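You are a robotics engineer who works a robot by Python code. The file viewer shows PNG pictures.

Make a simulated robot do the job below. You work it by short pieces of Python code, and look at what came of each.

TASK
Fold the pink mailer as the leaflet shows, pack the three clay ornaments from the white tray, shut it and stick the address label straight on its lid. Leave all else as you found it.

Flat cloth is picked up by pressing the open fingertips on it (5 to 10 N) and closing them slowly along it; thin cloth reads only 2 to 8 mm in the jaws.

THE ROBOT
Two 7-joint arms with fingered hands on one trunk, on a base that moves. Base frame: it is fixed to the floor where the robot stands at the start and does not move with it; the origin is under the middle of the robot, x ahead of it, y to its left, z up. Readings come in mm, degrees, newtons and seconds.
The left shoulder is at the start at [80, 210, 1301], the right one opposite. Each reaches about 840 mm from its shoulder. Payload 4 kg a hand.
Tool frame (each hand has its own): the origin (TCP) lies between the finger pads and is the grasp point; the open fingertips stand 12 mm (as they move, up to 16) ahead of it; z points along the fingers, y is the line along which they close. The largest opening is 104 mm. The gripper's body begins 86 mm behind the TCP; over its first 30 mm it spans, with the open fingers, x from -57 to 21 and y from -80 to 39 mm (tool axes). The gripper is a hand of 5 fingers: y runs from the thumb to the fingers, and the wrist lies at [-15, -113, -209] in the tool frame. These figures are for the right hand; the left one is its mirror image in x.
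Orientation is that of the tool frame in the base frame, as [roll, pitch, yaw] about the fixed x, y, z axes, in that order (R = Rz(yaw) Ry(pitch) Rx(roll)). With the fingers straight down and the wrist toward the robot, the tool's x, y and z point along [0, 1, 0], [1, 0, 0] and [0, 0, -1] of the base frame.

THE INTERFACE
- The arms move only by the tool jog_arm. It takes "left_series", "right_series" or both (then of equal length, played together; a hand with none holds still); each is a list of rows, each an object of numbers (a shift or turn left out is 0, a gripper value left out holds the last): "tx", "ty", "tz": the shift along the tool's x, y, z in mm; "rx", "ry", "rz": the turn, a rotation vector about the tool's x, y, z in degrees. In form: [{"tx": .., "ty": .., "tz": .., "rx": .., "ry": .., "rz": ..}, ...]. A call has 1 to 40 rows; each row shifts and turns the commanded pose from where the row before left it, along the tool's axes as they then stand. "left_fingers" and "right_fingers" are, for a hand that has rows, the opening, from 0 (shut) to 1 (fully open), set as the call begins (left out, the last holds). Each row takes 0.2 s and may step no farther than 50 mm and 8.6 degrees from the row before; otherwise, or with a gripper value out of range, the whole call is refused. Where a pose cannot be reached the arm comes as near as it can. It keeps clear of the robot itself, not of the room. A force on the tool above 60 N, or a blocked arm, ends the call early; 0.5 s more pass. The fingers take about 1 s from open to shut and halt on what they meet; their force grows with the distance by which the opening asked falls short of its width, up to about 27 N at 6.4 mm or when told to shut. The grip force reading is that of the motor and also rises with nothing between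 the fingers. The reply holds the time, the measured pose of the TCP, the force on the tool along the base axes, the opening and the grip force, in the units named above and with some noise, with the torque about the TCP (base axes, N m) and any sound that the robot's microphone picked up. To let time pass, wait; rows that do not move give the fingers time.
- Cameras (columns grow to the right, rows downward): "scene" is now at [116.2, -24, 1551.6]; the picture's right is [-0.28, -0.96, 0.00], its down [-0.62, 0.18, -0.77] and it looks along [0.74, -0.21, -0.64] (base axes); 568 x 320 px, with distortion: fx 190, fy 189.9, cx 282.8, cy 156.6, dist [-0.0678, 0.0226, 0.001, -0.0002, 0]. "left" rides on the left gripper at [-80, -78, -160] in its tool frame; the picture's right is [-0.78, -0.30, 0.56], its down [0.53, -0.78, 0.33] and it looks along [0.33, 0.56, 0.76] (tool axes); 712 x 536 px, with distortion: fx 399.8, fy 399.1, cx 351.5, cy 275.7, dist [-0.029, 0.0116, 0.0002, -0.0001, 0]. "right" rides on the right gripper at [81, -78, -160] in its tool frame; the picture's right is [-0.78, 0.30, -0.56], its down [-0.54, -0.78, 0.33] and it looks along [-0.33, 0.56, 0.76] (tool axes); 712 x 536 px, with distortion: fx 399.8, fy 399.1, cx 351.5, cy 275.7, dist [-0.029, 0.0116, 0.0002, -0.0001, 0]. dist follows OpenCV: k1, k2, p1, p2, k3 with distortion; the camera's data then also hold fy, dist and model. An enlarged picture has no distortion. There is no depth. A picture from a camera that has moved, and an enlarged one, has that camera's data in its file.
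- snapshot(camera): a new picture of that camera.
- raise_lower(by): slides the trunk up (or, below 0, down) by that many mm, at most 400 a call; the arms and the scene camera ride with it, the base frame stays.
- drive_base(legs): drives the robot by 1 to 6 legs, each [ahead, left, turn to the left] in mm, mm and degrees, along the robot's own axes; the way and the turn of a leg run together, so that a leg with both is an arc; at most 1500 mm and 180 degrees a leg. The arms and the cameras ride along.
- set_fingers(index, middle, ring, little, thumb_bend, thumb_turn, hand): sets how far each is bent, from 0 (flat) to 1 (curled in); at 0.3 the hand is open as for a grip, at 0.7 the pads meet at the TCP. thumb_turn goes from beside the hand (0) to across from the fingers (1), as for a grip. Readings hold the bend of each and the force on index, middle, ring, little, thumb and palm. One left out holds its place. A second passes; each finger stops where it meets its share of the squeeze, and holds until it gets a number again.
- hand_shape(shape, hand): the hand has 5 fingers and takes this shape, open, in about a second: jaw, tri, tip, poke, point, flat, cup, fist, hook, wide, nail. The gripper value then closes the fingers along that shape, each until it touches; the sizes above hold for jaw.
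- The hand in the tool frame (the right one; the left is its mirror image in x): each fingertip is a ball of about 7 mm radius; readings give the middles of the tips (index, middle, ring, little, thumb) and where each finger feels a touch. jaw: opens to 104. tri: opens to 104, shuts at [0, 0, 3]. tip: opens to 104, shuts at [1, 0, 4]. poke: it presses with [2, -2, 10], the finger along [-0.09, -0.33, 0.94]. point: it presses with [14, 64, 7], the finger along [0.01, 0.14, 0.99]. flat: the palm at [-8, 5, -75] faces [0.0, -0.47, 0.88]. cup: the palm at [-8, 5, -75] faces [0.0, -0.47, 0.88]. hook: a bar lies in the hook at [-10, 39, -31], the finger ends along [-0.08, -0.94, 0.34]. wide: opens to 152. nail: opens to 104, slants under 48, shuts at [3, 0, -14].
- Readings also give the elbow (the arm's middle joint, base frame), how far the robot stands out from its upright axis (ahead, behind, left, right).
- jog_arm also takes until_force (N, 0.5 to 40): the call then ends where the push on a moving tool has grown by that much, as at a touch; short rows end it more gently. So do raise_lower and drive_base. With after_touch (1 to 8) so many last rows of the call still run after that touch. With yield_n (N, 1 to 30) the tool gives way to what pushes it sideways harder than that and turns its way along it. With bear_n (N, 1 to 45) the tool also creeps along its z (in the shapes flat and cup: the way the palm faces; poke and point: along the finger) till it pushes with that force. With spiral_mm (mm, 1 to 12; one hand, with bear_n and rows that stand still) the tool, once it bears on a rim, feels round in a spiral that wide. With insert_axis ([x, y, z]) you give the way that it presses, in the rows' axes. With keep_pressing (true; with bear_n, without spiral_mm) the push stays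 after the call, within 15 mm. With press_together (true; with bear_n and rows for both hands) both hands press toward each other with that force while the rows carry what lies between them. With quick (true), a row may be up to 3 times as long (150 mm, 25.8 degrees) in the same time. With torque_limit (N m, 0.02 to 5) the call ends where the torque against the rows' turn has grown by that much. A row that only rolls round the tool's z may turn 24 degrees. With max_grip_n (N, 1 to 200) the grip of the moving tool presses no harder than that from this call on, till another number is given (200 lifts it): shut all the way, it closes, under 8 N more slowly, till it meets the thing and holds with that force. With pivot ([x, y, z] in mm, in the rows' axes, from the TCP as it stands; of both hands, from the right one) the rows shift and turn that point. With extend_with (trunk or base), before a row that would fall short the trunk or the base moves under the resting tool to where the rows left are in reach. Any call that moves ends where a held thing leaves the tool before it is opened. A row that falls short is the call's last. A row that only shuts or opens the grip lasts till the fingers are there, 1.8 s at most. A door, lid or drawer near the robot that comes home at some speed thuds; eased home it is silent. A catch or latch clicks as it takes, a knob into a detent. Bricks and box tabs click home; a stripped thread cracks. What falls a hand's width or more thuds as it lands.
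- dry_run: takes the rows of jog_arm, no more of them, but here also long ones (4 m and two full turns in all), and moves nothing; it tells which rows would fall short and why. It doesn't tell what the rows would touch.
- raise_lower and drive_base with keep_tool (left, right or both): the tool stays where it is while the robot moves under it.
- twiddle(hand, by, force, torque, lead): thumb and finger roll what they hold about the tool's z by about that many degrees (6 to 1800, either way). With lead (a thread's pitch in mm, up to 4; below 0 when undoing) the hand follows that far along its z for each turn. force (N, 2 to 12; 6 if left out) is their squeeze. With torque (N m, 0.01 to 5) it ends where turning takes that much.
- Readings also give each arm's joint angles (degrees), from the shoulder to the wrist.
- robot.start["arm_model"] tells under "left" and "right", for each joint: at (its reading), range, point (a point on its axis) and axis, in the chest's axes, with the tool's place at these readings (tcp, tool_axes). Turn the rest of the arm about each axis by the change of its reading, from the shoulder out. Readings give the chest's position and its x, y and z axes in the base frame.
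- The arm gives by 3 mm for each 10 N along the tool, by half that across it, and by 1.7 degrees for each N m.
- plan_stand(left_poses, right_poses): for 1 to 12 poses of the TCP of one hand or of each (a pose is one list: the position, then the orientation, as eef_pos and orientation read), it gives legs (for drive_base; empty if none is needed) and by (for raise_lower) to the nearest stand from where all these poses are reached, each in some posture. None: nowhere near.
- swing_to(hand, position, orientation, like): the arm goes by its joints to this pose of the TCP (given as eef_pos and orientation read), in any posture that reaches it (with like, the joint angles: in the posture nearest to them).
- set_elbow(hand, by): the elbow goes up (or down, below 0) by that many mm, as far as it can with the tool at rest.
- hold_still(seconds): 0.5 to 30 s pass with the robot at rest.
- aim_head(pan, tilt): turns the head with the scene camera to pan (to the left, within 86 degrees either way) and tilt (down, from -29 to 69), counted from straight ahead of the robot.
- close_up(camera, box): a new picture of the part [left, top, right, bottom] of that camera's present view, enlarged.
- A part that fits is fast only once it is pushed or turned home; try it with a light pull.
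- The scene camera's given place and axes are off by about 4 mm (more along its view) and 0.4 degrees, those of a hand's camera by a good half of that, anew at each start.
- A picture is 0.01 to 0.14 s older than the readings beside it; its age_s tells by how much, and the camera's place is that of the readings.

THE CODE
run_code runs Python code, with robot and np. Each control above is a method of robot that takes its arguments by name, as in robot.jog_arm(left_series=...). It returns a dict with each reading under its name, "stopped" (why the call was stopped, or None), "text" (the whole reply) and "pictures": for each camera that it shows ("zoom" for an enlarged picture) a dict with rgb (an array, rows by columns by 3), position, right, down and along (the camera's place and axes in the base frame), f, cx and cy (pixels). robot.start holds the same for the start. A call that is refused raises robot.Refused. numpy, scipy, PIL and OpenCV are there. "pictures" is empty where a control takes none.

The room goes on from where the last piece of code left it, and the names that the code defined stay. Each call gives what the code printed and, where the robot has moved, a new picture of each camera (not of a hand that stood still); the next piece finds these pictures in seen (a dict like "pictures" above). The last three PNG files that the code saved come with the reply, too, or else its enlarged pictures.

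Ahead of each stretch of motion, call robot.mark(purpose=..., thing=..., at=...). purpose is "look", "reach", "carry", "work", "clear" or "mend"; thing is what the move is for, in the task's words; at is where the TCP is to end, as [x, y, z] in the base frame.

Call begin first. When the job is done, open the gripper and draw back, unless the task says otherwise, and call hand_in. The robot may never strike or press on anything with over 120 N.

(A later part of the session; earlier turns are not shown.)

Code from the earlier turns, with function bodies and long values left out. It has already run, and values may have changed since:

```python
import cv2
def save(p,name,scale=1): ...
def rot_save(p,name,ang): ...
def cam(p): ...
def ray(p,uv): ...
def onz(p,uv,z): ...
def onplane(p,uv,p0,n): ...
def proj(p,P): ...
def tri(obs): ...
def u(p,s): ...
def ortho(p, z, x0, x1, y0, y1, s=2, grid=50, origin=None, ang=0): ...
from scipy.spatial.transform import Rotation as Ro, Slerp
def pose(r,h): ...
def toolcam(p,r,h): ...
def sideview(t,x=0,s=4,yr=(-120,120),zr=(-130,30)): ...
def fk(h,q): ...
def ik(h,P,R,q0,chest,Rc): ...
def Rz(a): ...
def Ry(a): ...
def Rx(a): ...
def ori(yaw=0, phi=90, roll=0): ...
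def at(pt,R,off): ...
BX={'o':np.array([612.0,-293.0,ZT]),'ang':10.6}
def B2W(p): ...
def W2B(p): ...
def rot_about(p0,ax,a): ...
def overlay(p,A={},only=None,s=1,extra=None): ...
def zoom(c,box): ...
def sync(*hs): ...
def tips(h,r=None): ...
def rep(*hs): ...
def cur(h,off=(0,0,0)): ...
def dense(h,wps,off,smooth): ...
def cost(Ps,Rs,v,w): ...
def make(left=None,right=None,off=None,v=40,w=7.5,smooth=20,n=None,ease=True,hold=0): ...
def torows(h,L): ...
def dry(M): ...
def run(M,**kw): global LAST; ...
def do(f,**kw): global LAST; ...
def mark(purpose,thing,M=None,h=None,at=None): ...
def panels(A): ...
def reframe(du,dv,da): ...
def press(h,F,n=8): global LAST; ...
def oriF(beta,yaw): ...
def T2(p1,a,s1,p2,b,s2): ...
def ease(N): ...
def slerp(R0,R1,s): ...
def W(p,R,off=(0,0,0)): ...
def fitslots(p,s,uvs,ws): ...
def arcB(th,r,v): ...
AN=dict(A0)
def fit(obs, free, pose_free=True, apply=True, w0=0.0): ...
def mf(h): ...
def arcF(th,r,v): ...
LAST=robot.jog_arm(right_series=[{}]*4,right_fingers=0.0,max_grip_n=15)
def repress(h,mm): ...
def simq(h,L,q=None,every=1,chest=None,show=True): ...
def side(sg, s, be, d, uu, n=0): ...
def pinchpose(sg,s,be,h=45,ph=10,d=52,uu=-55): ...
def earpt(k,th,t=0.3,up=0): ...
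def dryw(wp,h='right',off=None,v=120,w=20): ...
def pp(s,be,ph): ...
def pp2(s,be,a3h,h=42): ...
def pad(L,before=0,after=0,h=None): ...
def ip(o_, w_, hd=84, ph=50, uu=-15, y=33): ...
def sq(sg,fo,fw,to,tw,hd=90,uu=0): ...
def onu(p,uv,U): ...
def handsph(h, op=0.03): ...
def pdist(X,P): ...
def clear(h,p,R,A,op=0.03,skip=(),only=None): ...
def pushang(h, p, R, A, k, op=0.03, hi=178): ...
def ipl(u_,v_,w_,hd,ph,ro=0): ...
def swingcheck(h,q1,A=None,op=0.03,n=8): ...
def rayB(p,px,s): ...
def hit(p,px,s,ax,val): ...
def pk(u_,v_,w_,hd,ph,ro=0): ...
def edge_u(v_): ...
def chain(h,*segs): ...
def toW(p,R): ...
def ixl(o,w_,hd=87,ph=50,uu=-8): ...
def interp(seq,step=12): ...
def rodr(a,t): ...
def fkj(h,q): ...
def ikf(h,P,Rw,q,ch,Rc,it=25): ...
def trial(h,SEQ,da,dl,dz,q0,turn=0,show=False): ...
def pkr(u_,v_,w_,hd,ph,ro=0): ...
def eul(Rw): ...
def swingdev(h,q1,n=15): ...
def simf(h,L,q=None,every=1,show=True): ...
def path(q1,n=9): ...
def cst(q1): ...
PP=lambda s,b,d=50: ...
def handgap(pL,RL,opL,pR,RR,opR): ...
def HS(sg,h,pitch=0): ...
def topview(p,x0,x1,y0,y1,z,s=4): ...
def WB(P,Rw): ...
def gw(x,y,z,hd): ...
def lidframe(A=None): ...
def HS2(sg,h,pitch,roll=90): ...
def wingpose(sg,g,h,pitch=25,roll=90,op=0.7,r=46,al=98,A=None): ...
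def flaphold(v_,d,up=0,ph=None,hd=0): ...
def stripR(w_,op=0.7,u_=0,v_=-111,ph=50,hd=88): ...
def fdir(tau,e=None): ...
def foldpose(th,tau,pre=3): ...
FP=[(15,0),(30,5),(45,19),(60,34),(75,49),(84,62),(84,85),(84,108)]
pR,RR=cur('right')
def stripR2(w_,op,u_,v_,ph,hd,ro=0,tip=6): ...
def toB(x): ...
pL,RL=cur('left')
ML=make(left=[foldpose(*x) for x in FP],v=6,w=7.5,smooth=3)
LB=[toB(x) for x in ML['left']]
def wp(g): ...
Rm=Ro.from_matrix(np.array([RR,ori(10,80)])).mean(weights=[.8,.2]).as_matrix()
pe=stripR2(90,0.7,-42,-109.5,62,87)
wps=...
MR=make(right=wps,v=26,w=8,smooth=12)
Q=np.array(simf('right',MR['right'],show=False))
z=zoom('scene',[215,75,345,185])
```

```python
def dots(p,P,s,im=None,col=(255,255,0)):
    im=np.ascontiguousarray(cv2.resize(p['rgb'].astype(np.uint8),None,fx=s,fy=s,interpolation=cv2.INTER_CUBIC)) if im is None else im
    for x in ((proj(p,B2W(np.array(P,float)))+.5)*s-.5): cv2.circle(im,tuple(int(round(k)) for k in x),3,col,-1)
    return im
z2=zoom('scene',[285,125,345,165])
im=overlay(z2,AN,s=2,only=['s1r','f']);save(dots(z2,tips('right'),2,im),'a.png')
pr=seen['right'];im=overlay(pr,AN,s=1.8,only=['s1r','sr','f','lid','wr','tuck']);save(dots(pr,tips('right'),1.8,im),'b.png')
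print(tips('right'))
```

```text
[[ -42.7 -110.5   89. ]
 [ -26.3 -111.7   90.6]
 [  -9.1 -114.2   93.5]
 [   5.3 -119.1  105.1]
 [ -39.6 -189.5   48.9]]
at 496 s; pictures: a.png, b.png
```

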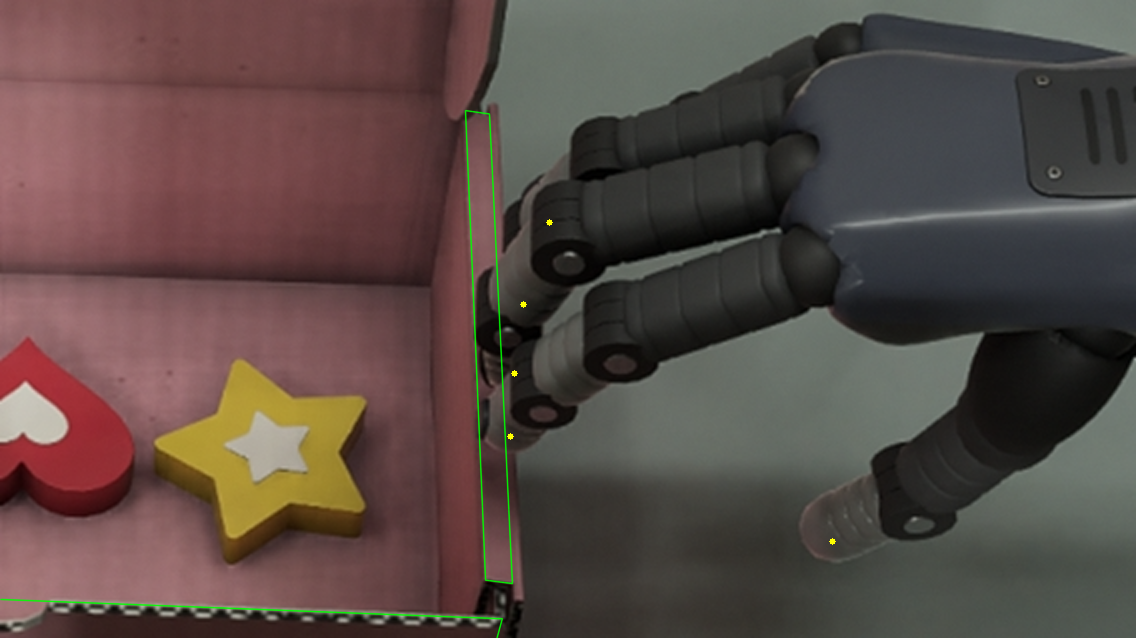

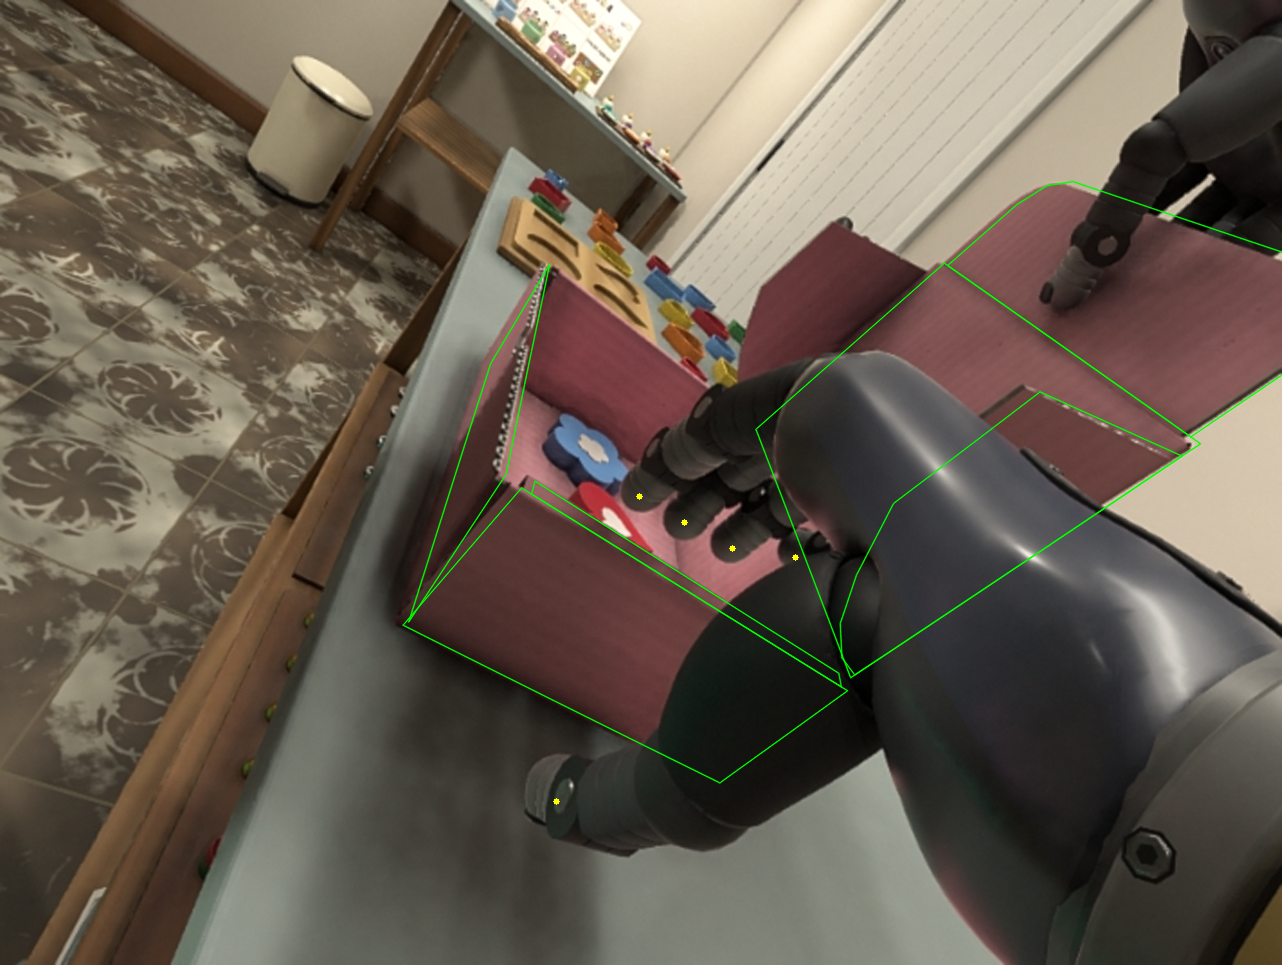

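```python
p,R=cur('right')
M={'right':pad(chain('right',([(p+[0,1.5,-9],R)],dict(n=1,ease=False)),([(p+[0,1.5,-17.5],R)],dict(n=3,ease=False))),0,2)}
mark('work','mailer (hold it down)',M);run(M);rep('left')
```

```text
t 497.6 stopped None ["right joints allow a turn about the tool's z of: [230.0, -100.0]"]
  right tcp [ -37.4 -148.9   59.1] err [ 0.7 -0.4  3.4] 0.8 F [ 0.4 -1.1  5.2] w 71.7 ff [1.5, 3.9, 0.1, 0.1, 0.1, 0.0] q [48, 41, -56, 68, 98, -84, -85]
    idx [ -41.  -108.    75.8] mid [ -24.6 -109.3   77.5] thumb [ -38.1 -186.7   35.1]
t 497.6 stopped None ["right joints allow a turn about the tool's z of: [230.0, -100.0]"]
  left tcp [ 91.1  -3.9 227.2] err [-1.7 -0.3  6.5] 0.7 F [ 1.4  1.2 10. ] w 0.0 ff [12.0, 11.3, 1.4, 3.0, 27.5, 0.0] q [-9, 65, -25, 67, 9, -93, 26]
    idx [ 93.6  -9.4 224.3] mid [ 94.4   5.3 223. ] thumb [ 82.3  -3.8 224.6]
at 498 s; pictures: scene, right
```

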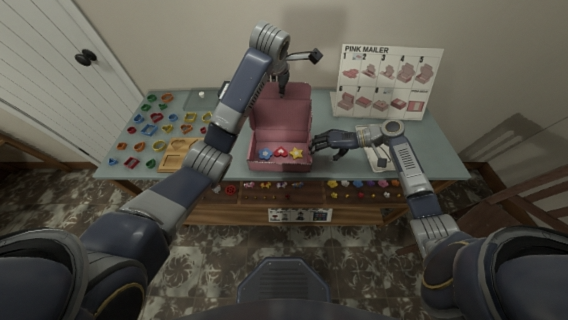

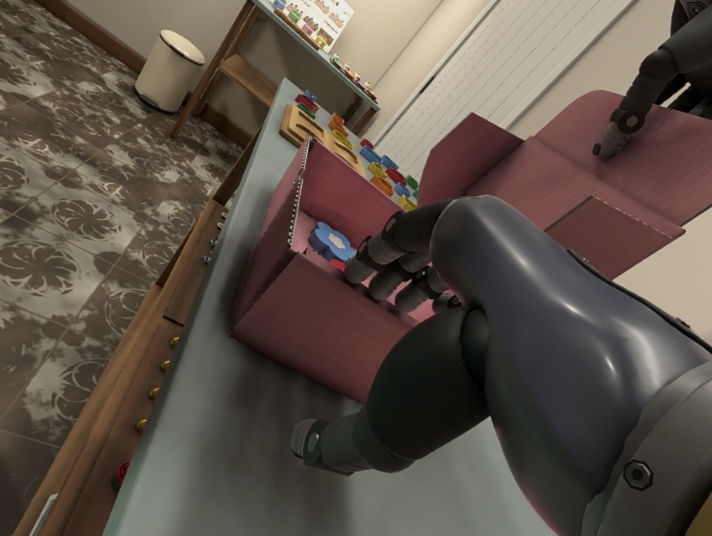

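```python
ML=make(left=[foldpose(*x) for x in FP[:5]],v=6,w=7.5,smooth=3)
n=len(ML['left']);p,R=cur('right')
r1=make(right=[(p+[0,0,-3],R)],n=2,ease=False)['right']
M={'left':ML['left'],'right':pad(r1,0,n-2)}
print(n,[np.round(toB(x)[0],1).tolist() for x in M['left']])
mark('work','tuck flap of the mailer lid',M,'left');run(M)
z=zoom('scene',[215,75,345,185]);save(z['rgb'],'z0.png',2)
```

```text
12 [[92.5, -3.6, 221.5], [91.8, -3.6, 222.9], [91.1, -3.6, 223.8], [90.4, -3.6, 223.8], [89.4, -3.6, 223.7], [87.4, -3.6, 223.4], [85.5, -3.6, 223.1], [83.5, -3.6, 222.3], [81.6, -3.6, 221.4], [79.9, -3.6, 220.2], [78.5, -3.6, 219.1], [77.8, -3.6, 218.6]]
t 500.5 stopped None ["left joints allow a turn about the tool's z of: [320.0, -320.0]", "right joints allow a turn about the tool's z of: [230.0, -100.0]"]
  left tcp [ 76.9  -3.5 219.4] err [-0.9  0.   0.8] 0.9 F [-2.6  2.4  3.1] w 0.0 ff [9.5, 10.0, 2.2, 7.7, 28.4, 0.1] q [3, 20, -43, 84, -102, -36, 106]
    idx [ 80.3  -9.1 221.2] mid [ 82.1   5.5 221.1] thumb [ 76.   -2.9 210.6]
  right tcp [ -36.5 -149.5   57.7] err [ 1.6 -1.1  5. ] 1.3 F [ 1.6 -0.2 10.3] w 70.6 ff [3.3, 6.0, 0.1, 0.0, 0.1, 0.0] q [49, 41, -58, 67, 99, -83, -86]
    idx [ -41.  -109.3   74.5] mid [ -23.8 -110.1   76.4] thumb [ -37.  -187.1   33.4]
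at 500 s; pictures: scene, left, z0.png
```

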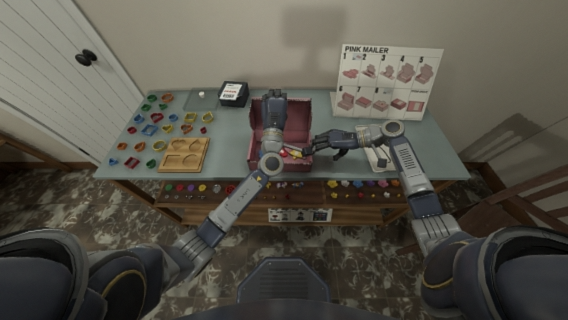

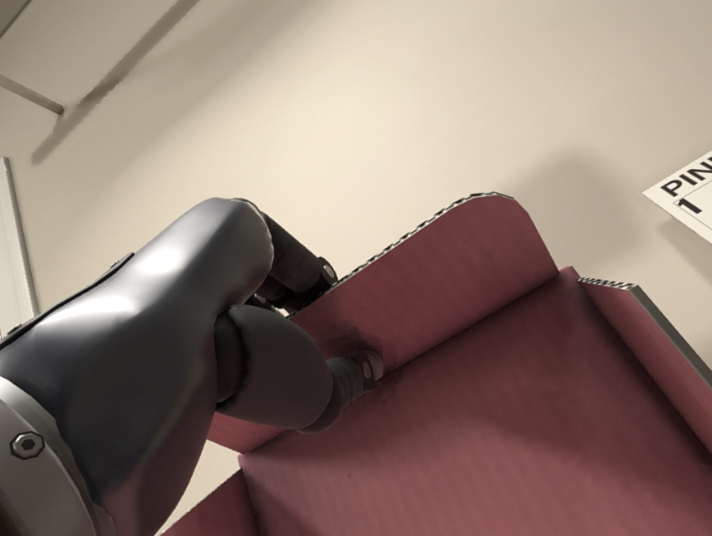

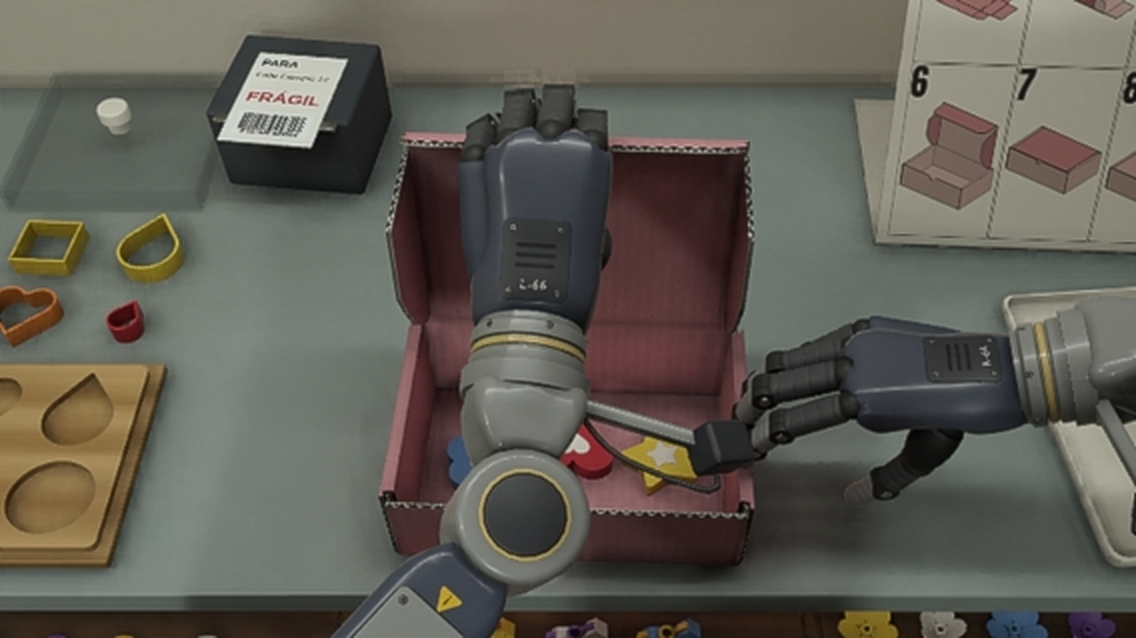

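```python
pl=seen['left']
x=fit([(pl,1,'lid',3,(572,268)),(pl,1,'lid',2,(240,455)),(z,2,'lid',2,(402,137)),(z,2,'lid',3,(750,147)),(pl,1,'tuck',5,(473,196)),(pl,1,'tuck',7,(528,213)),(pl,1,'wr',5,(636,286))],['lid','tuck','wr'],pose_free=False)
save(overlay(pl,AN,s=1.6,only=['lid','tuck','wr','wl']),'a.png');save(overlay(z,AN,s=2,only=['lid','tuck','wr','wl','f','b']),'b.png')
print(lidframe(), tips('left'))
```

```text
pose [-0. -0. -0.] {'lid': 2.1, 'tuck': -22.4, 'wr': 88.1} res [ 4.   2.4  3.3  0.4 10.9  9.2  1.2]
(array([79.7,  0. , 70.2]), array([ 91.9,   0. , 209. ]), array([0.1, 0. , 1. ]), array([ 1. ,  0. , -0.1])) [[ 80.3  -9.1 221.2]
 [ 82.1   5.5 221.1]
 [ 79.   23.1 223.6]
 [ 68.7  40.  228.6]
 [ 76.   -2.9 210.6]]
at 500 s; pictures: a.png, b.png
```

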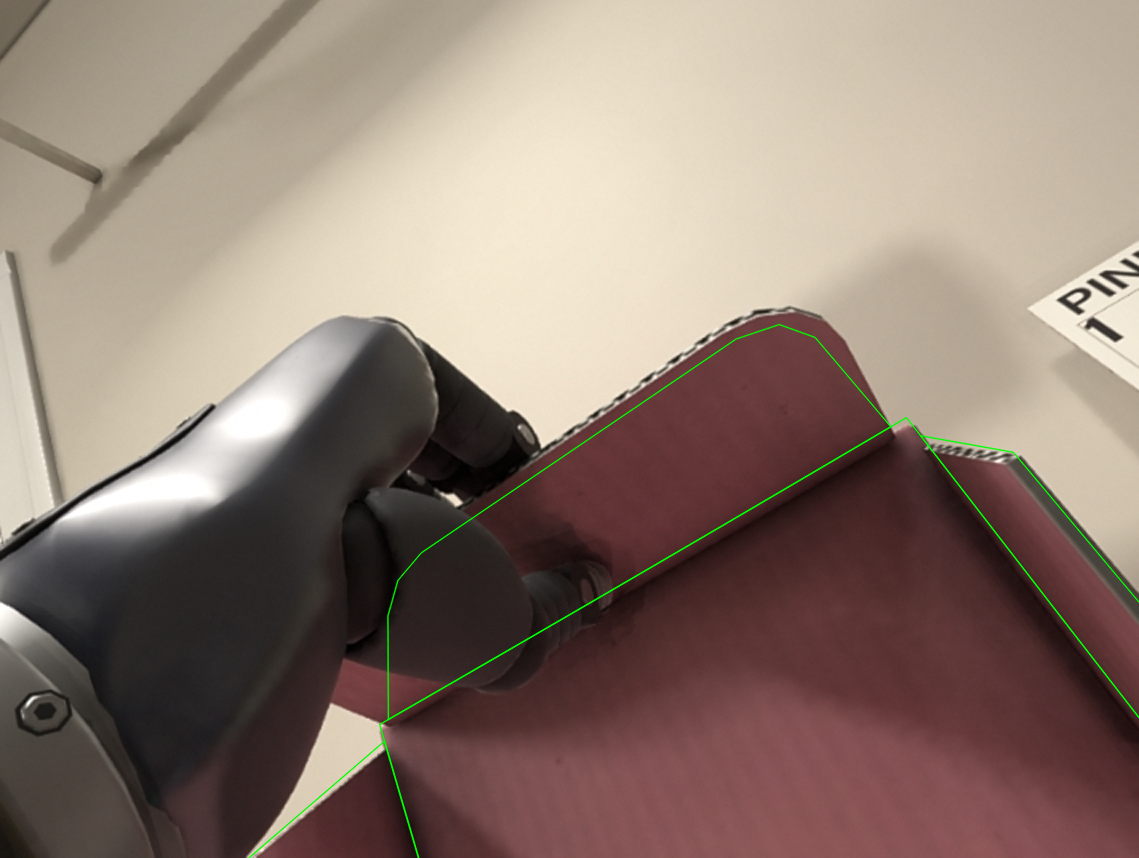

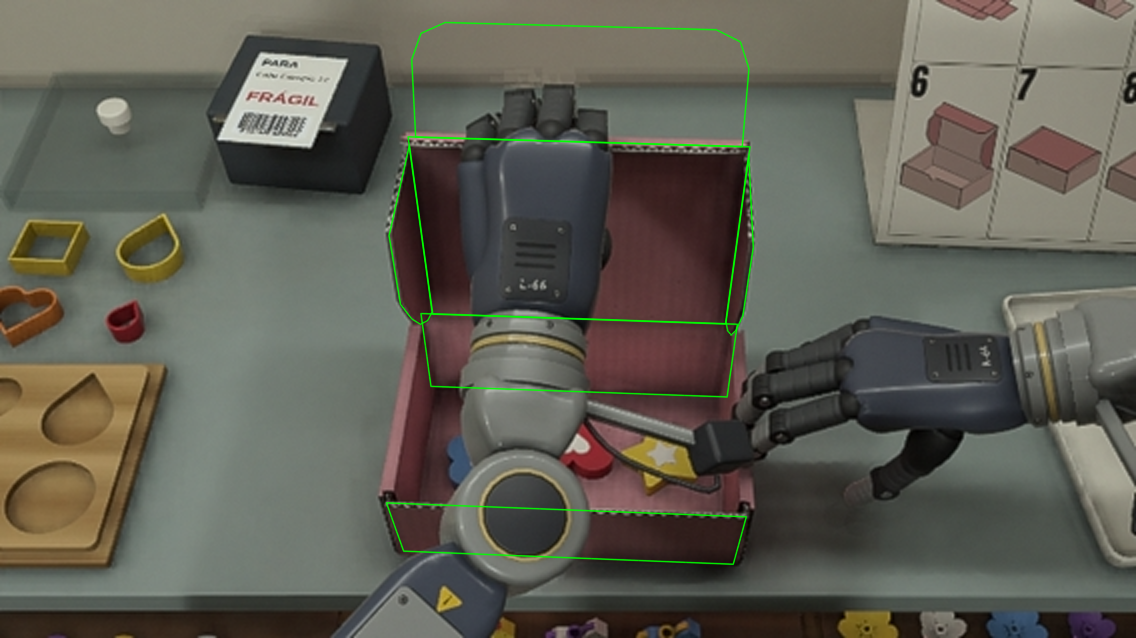

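```python
AN['tuck']=60
x=fit([(pl,1,'lid',3,(572,268)),(pl,1,'lid',2,(240,455)),(z,2,'lid',2,(402,137)),(z,2,'lid',3,(750,147)),(pl,1,'tuck',5,(473,196)),(z,2,'tuck',5,(725,149))],['lid','tuck'],pose_free=False)
save(overlay(pl,AN,s=1.6,only=['lid','tuck','wr','wl']),'a.png');save(overlay(z,AN,s=2,only=['lid','tuck','wr','wl','f','b']),'b.png')
print(lidframe())
```

```text
pose [-0. -0.  0.] {'lid': 0.9, 'tuck': 63.5} res [3.5 1.9 4.3 2.  7.7 5.7]
(array([79.7,  0. , 70.2]), array([ 94.8,   0. , 208.7]), array([0.1, 0. , 1. ]), array([ 1. ,  0. , -0.1]))
at 500 s; pictures: a.png, b.png
```

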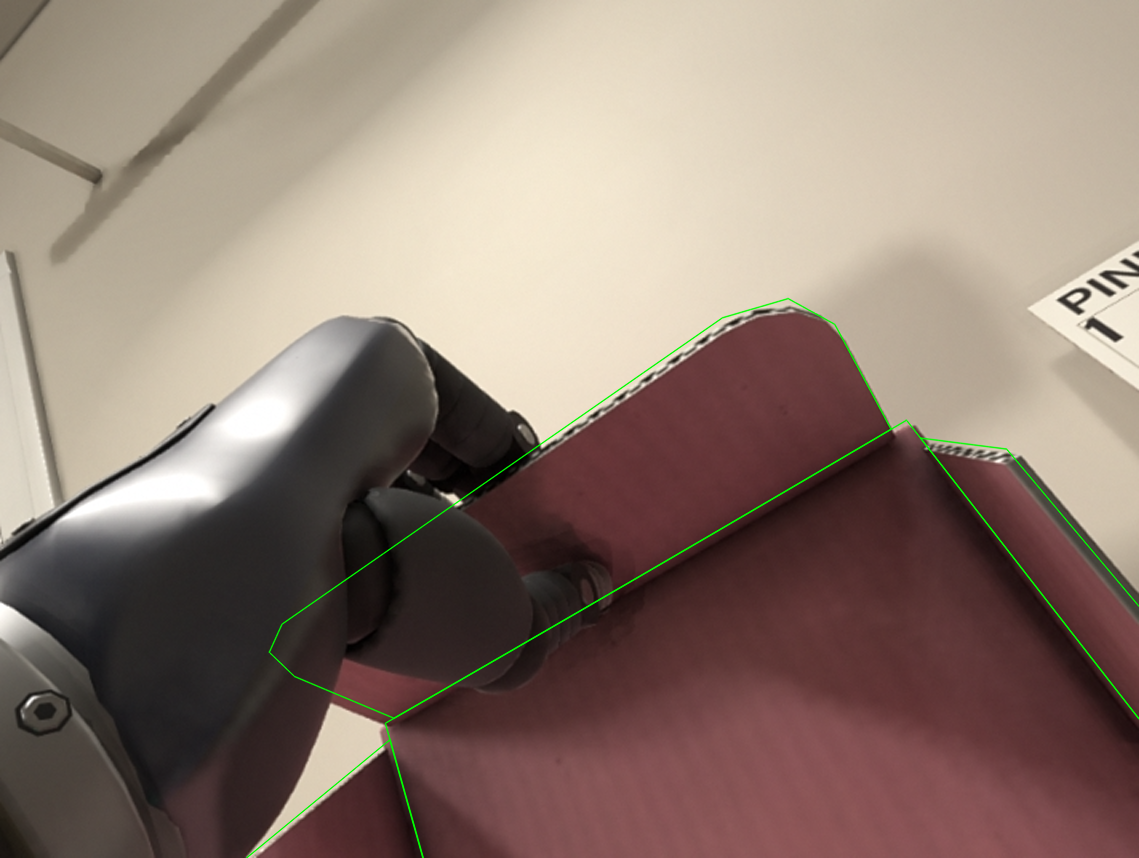

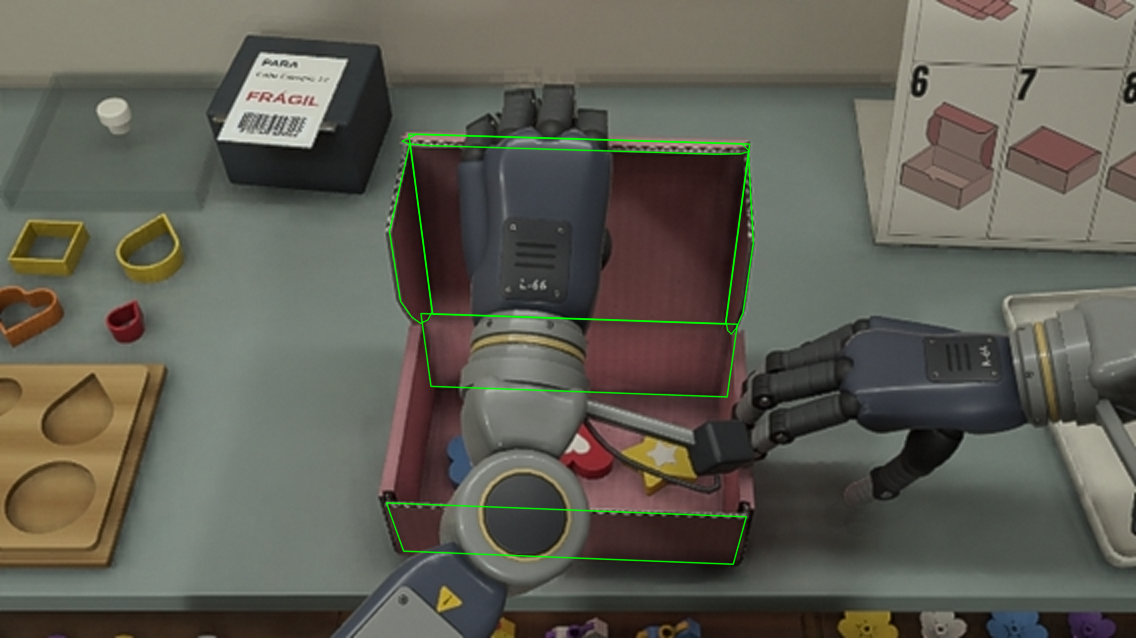

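```python
AN['lid']=1.5
H=lidframe()[0]
def av(e): return np.array([-np.cos(np.radians(e)),0,np.sin(np.radians(e))])
def nv(e): return np.array([np.sin(np.radians(e)),0,np.cos(np.radians(e))])
def Tp(e): return H+139.4*av(e)
def pinchpose(e,el,ph,pre): return (Tp(e)+19*av(el)-pre*av(e)+[0,-3.6,0],Rz(-2)@ori(0,ph))
print(cur('left')[0],pinchpose(95.5,33,15,1)[0])
W1=[pinchpose(95.5,20,7,2),pinchpose(95.5,5,5,4),pinchpose(95.5,-6,5,5)]
W2=[pinchpose(85,0,4,3),pinchpose(75,0,3,2),pinchpose(65,0,2,2),pinchpose(55,0,1,2),pinchpose(45,0,0,2)]
L=chain('left',(W1,dict(v=4,w=5,smooth=3)),(W2,dict(v=14,w=5,smooth=5)))
Q=simf('left',L)
pR,RR=cur('right')
for x in L[::2]:
    p,R=toB(x);c=clear('left',p,R,AN,0.03,only=['f','s1l','s1r','sl','sr']);print(p.round(),c,handgap(p,R,0.03,pR,RR,0.7))
print(W2B(np.array(LAST['left_elbow'])) if 'left_elbow' in LAST else [k for k in LAST], edge_u(0),edge_u(150))
```

```text
[ 77.8  -3.6 218.6] [ 77.1  -3.6 218.3]
0 [ 77.  -4. 217.] [4, 21, -45, 80, -109, -39, 114] e 0.0 elbow [-384.  205.  107.]
1 [ 75.  -4. 214.] [6, 21, -48, 76, -117, -45, 123] e 0.1 elbow [-380.  208.  108.]
2 [ 74.  -4. 210.] [6, 22, -49, 74, -120, -47, 127] e 0.0 elbow [-377.  209.  109.]
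3 [ 74.  -4. 207.] [6, 22, -50, 72, -121, -49, 128] e 0.2 elbow [-376.  210.  109.]
4 [ 74.  -4. 203.] [6, 22, -50, 72, -122, -50, 129] e 0.1 elbow [-376.  210.  110.]
5 [ 74.  -4. 202.] [6, 22, -50, 71, -122, -50, 129] e 0.0 elbow [-376.  210.  110.]
6 [ 66.  -4. 203.] [7, 21, -51, 73, -123, -50, 129] e 0.2 elbow [-383.  210.  107.]
7 [ 53.  -4. 205.] [8, 18, -52, 75, -125, -50, 129] e 0.0 elbow [-395.  210.  104.]
8 [ 39.  -4. 205.] [10, 16, -53, 77, -127, -50, 129] e 0.0 elbow [-408.  210.  100.]
9 [ 26.  -4. 203.] [11, 13, -54, 79, -130, -51, 130] e 0.0 elbow [-422.  209.   98.]
10 [ 13.  -4. 198.] [13, 11, -55, 80, -133, -51, 131] e 0.0 elbow [-435.  207.   95.]
11 [ -0.  -4. 193.] [14, 8, -56, 80, -136, -52, 133] e 0.0 elbow [-449.  204.   94.]
12 [-12.  -4. 186.] [16, 6, -56, 80, -140, -54, 135] e 0.0 elbow [-462.  201.   93.]
13 [-23.  -4. 178.] [17, 3, -57, 80, -144, -55, 137] e 0.0 elbow [-474.  197.   92.]
14 [-32.  -4. 171.] [18, 1, -57, 79, -147, -57, 139] e 0.0 elbow [-484.  194.   92.]
15 [-36.  -4. 167.] [18, 0, -56, 79, -148, -57, 140] e 0.1 elbow [-488.  192.   92.]
[ 77.  -4. 217.] {'f': (56.0, 52), 'sl': (92.8, 52), 's1l': (90.5, 52), 'sr': (93.6, 53), 's1r': (92.3, 53), 'table': (99.6, 52)} (71, (53, 4))
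[ 74.  -4. 210.] {'f': (30.0, 52), 'sl': (74.6, 52), 's1l': (72.0, 52), 'sr': (68.8, 53), 's1r': (67.4, 53), 'table': (68.1, 52)} (53, (53, 4))
[ 74.  -4. 203.] {'f': (23.0, 52), 'sl': (70.2, 52), 's1l': (67.6, 52), 'sr': (60.0, 53), 's1r': (58.6, 53), 'table': (57.1, 52)} (49, (53, 4))
[ 66.  -4. 203.] {'f': (28.4, 52), 'sl': (73.9, 52), 's1l': (71.6, 52), 'sr': (62.2, 53), 's1r': (61.1, 53), 'table': (55.7, 52)} (54, (53, 4))
[ 39.  -4. 205.] {'f': (42.7, 51), 'sl': (89.0, 51), 's1l': (85.6, 51), 'sr': (75.9, 53), 's1r': (75.8, 53), 'table': (53.0, 52)} (76, (53, 4))
[ 13.  -4. 198.] {'f': (53.4, 51), 'sl': (95.5, 42), 's1l': (92.9, 42), 'sr': (88.8, 53), 's1r': (89.7, 53), 'table': (42.3, 52)} (93, (37, 4))
[-12.  -4. 186.] {'f': (57.2, 37), 'sl': (99.4, 42), 's1l': (97.7, 42), 'sr': (102.4, 53), 's1r': (104.0, 53), 'table': (25.9, 52)} (93, (36, 4))
[-32.  -4. 171.] {'f': (43.3, 36), 'sl': (104.8, 41), 's1l': (103.2, 41), 'sr': (103.4, 37), 's1r': (98.7, 37), 'table': (6.7, 52)} (94, (36, 3))
[-387.7  204.2  103. ] -100.00054821203672 -107.32923887889089
at 500 s; pictures: none, as the robot has not moved
```

```python
M={'left':pad(chain('left',(W1,dict(v=4,w=5,smooth=3))),0,2)}
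mark('work','tuck flap of the mailer lid',M);run(M);rep('right')
z=zoom('scene',[215,75,345,185]);save(z['rgb'],'z0.png',2)
save(overlay(seen['left'],{**AN,'tuck':100},s=1.6,only=['lid','tuck','wr','wl']),'a.png')
```

```text
t 502.6 stopped None ["left joints allow a turn about the tool's z of: [310.0, -110.0]"]
  left tcp [ 72.4  -4.2 208.9] err [-1.3 -0.6  6.9] 0.9 F [-0.5  0.1  9.6] w 0.0 ff [11.7, 13.4, 1.8, 3.9, 20.9, 0.0] q [7, 22, -51, 73, -122, -49, 128]
    idx [ 75.3  -9.7 211.3] mid [ 77.2   7.7 211.8] thumb [ 73.2  -3.6 200.1]
t 502.6 stopped None ["left joints allow a turn about the tool's z of: [310.0, -110.0]"]
  right tcp [ -37.  -149.4   57. ] err [ 1.2 -1.   4.3] 1.3 F [ 0.3 -0.4 10.3] w 70.6 ff [1.9, 8.3, 0.1, 0.0, 0.0, 0.0] q [49, 41, -58, 67, 100, -83, -86]
    idx [ -41.4 -109.2   73.8] mid [ -24.2 -110.    75.7] thumb [ -37.6 -187.1   32.7]
at 503 s; pictures: scene, left, z0.png, a.png
```

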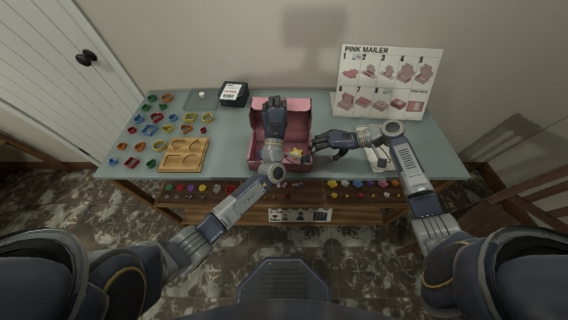

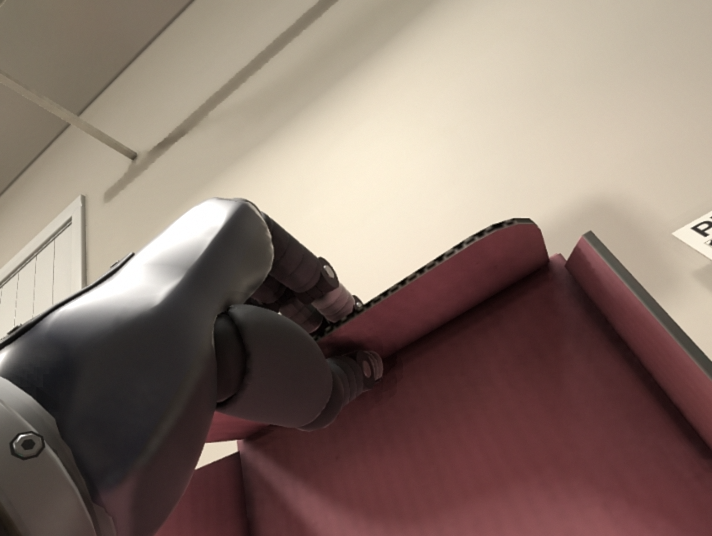

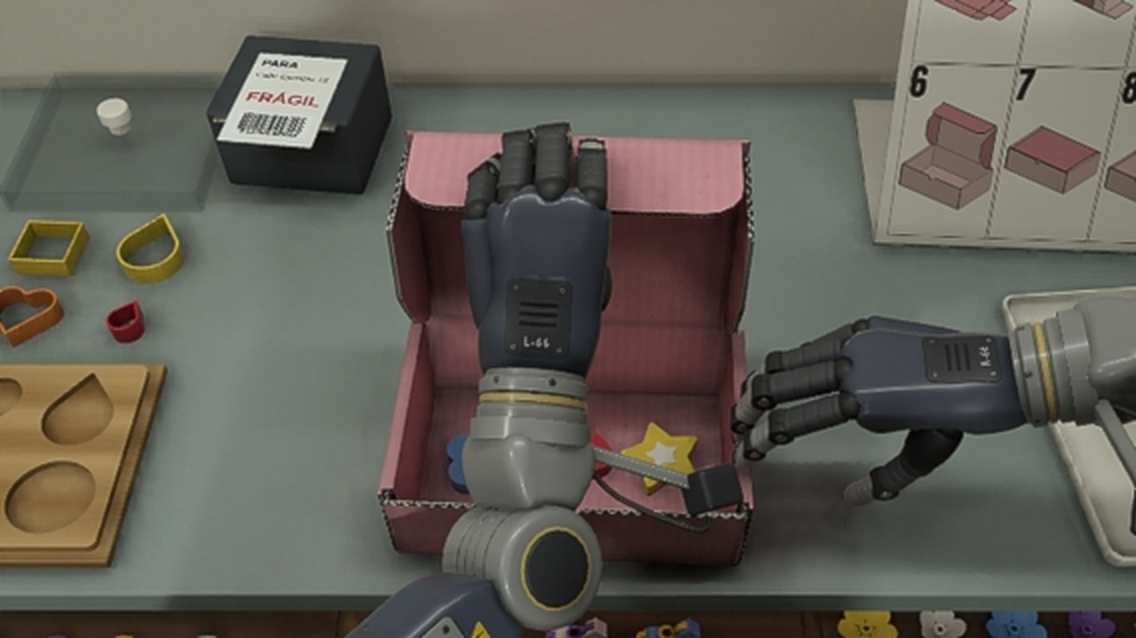

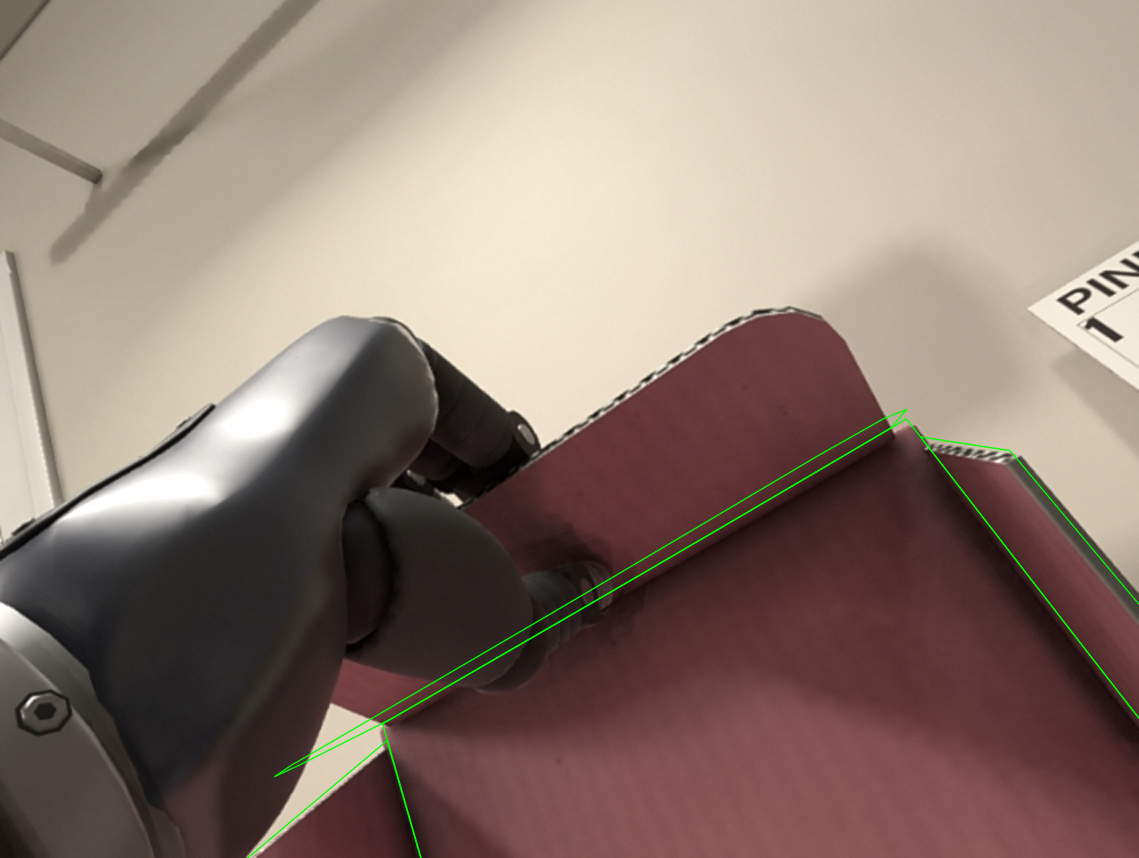

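```python
pl=seen['left'];AN['tuck']=92
x=fit([(pl,1,'lid',3,(560,256)),(pl,1,'lid',2,(240,452)),(z,2,'lid',2,(405,133)),(z,2,'lid',3,(750,144)),(pl,1,'tuck',5,(502,222)),(z,2,'tuck',5,(712,214)),(z,2,'tuck',4,(437,206))],['lid','tuck'],pose_free=False)
save(overlay(pl,AN,s=1.6,only=['lid','tuck','wr','wl']),'a.png');save(overlay(z,AN,s=2,only=['lid','tuck','wr','wl','f','b']),'b.png')
print(lidframe())
```

```text
pose [-0. -0. -0.] {'lid': 0.1, 'tuck': 98.5} res [ 2.1  7.9  2.2  1.7 10.1  2.2  0.6]
(array([79.7,  0. , 70.2]), array([ 96.7,   0. , 208.5]), array([0.1, 0. , 1. ]), array([ 1. ,  0. , -0.1]))
at 503 s; pictures: a.png, b.png
```

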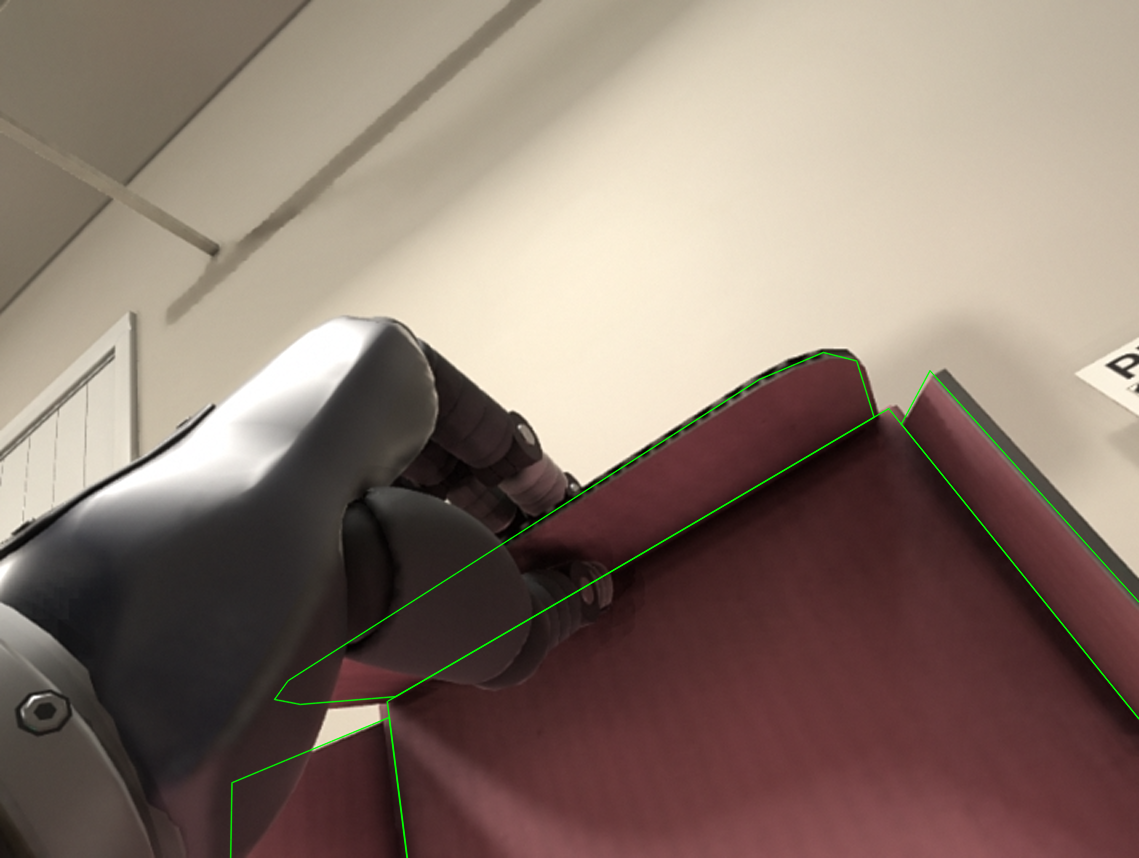

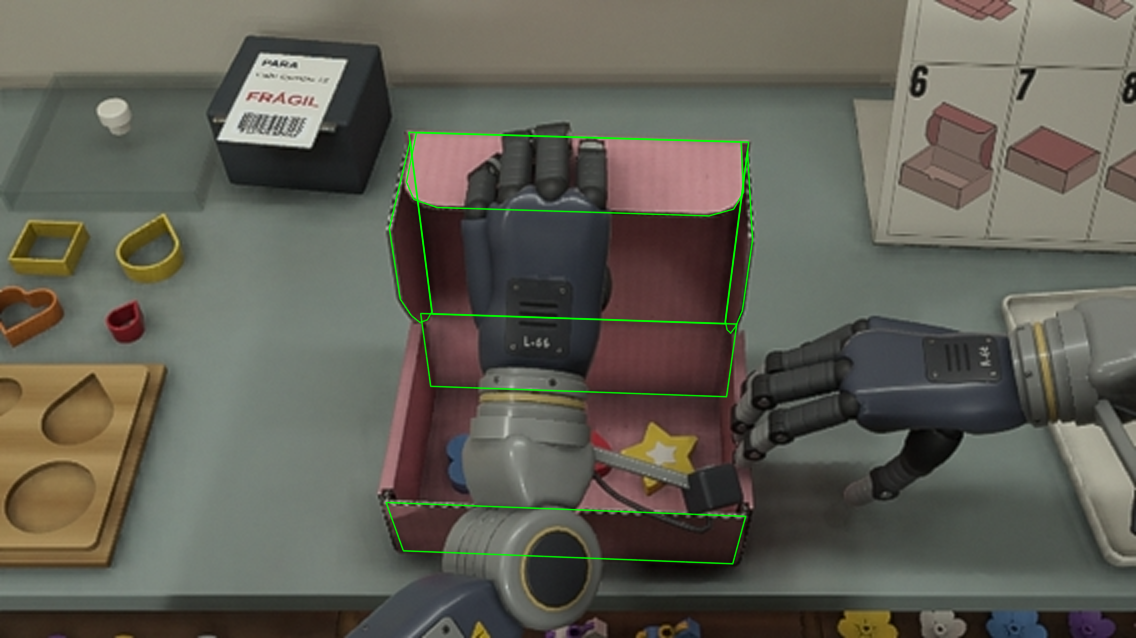

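```python
def pinchpose(e,el,ph,pre,r=22): return (Tp(e)+r*av(el)-pre*av(e)+[0,-3.6,0],Rz(-2)@ori(0,ph))
W2=[pinchpose(88,-2,4.5,4),pinchpose(80,0,4,3),pinchpose(72,1,3,2.5),pinchpose(62,2,2,2)]
M={'left':pad(chain('left',(W2,dict(v=12,w=5,smooth=5))),0,2)}
mark('work','mailer lid',M);run(M);rep('right')
z=zoom('scene',[215,85,345,195]);save(overlay(z,{**AN,'lid':35,'tuck':60},s=2,only=['lid','tuck','wr','wl','f']),'z0.png')
```

```text
t 505.3 stopped None ["left joints allow a turn about the tool's z of: [20.0, -100.0]"]
  left tcp [ -7.1  -3.3 195.6] err [-0.4  0.3  3.3] 0.5 F [-1.8  0.6  5.8] w 0.0 ff [9.6, 13.9, 1.5, 2.6, 21.8, 0.1] q [16, 6, -56, 83, -138, -51, 132]
    idx [ -4.3  -8.8 198.2] mid [ -2.5   8.7 198.7] thumb [ -4.4  -1.5 186.9]
t 505.3 stopped None ["left joints allow a turn about the tool's z of: [20.0, -100.0]"]
  right tcp [ -36.9 -149.2   56.9] err [ 1.2 -0.8  4.2] 1.2 F [0.1 0.4 9. ] w 71.1 ff [2.9, 8.6, 0.0, 0.0, 0.0, 0.0] q [49, 41, -58, 67, 100, -83, -86]
    idx [ -41.1 -108.5   74.2] mid [ -24.2 -109.8   75.6] thumb [ -37.6 -186.9   32.6]
at 505 s; pictures: scene, left, z0.png
```

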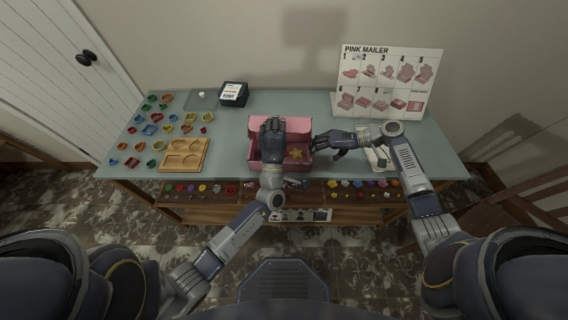

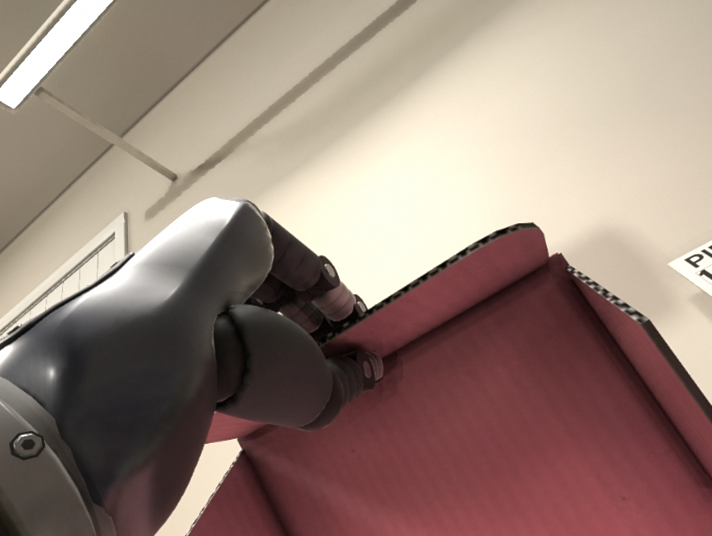

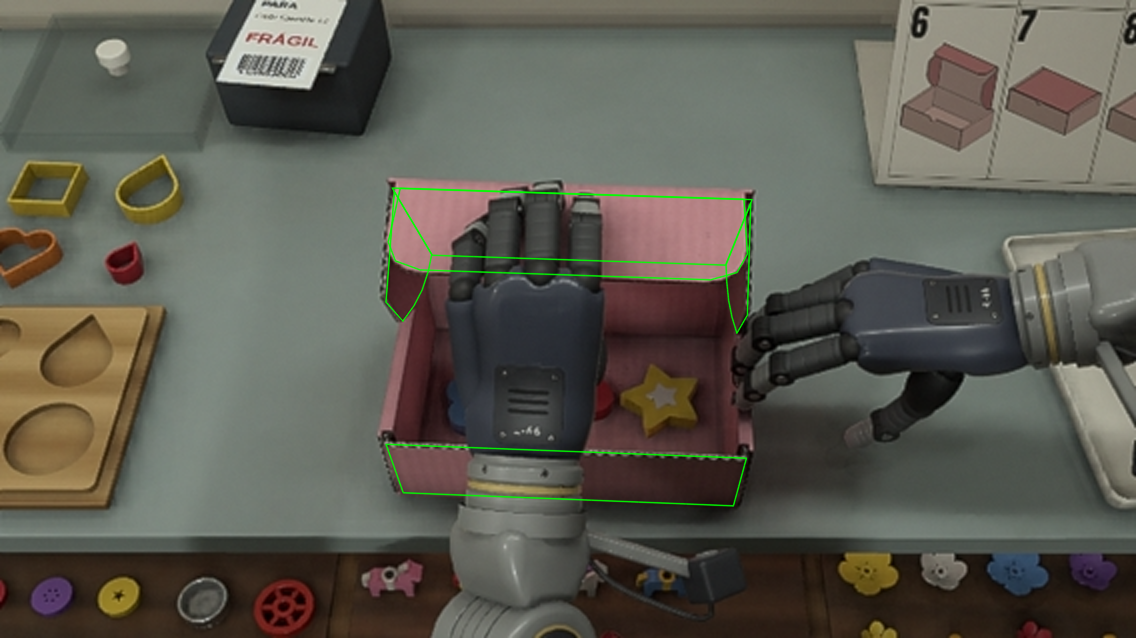

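```python
za=zoom('scene',[250,102,274,142]);zb=zoom('scene',[288,104,312,144])
print(za['rgb'].shape)
save(np.hstack([za['rgb'],zb['rgb']]),'a.png',2.5)
r2=robot.snapshot(camera='right')['pictures']['right'];save(overlay(r2,{**AN,'lid':34,'tuck':63},s=1.8,only=['lid','tuck','wr','wl','f','s1r']),'b.png')
```

```text
(319, 568, 3)
at 505 s; pictures: b.png
```

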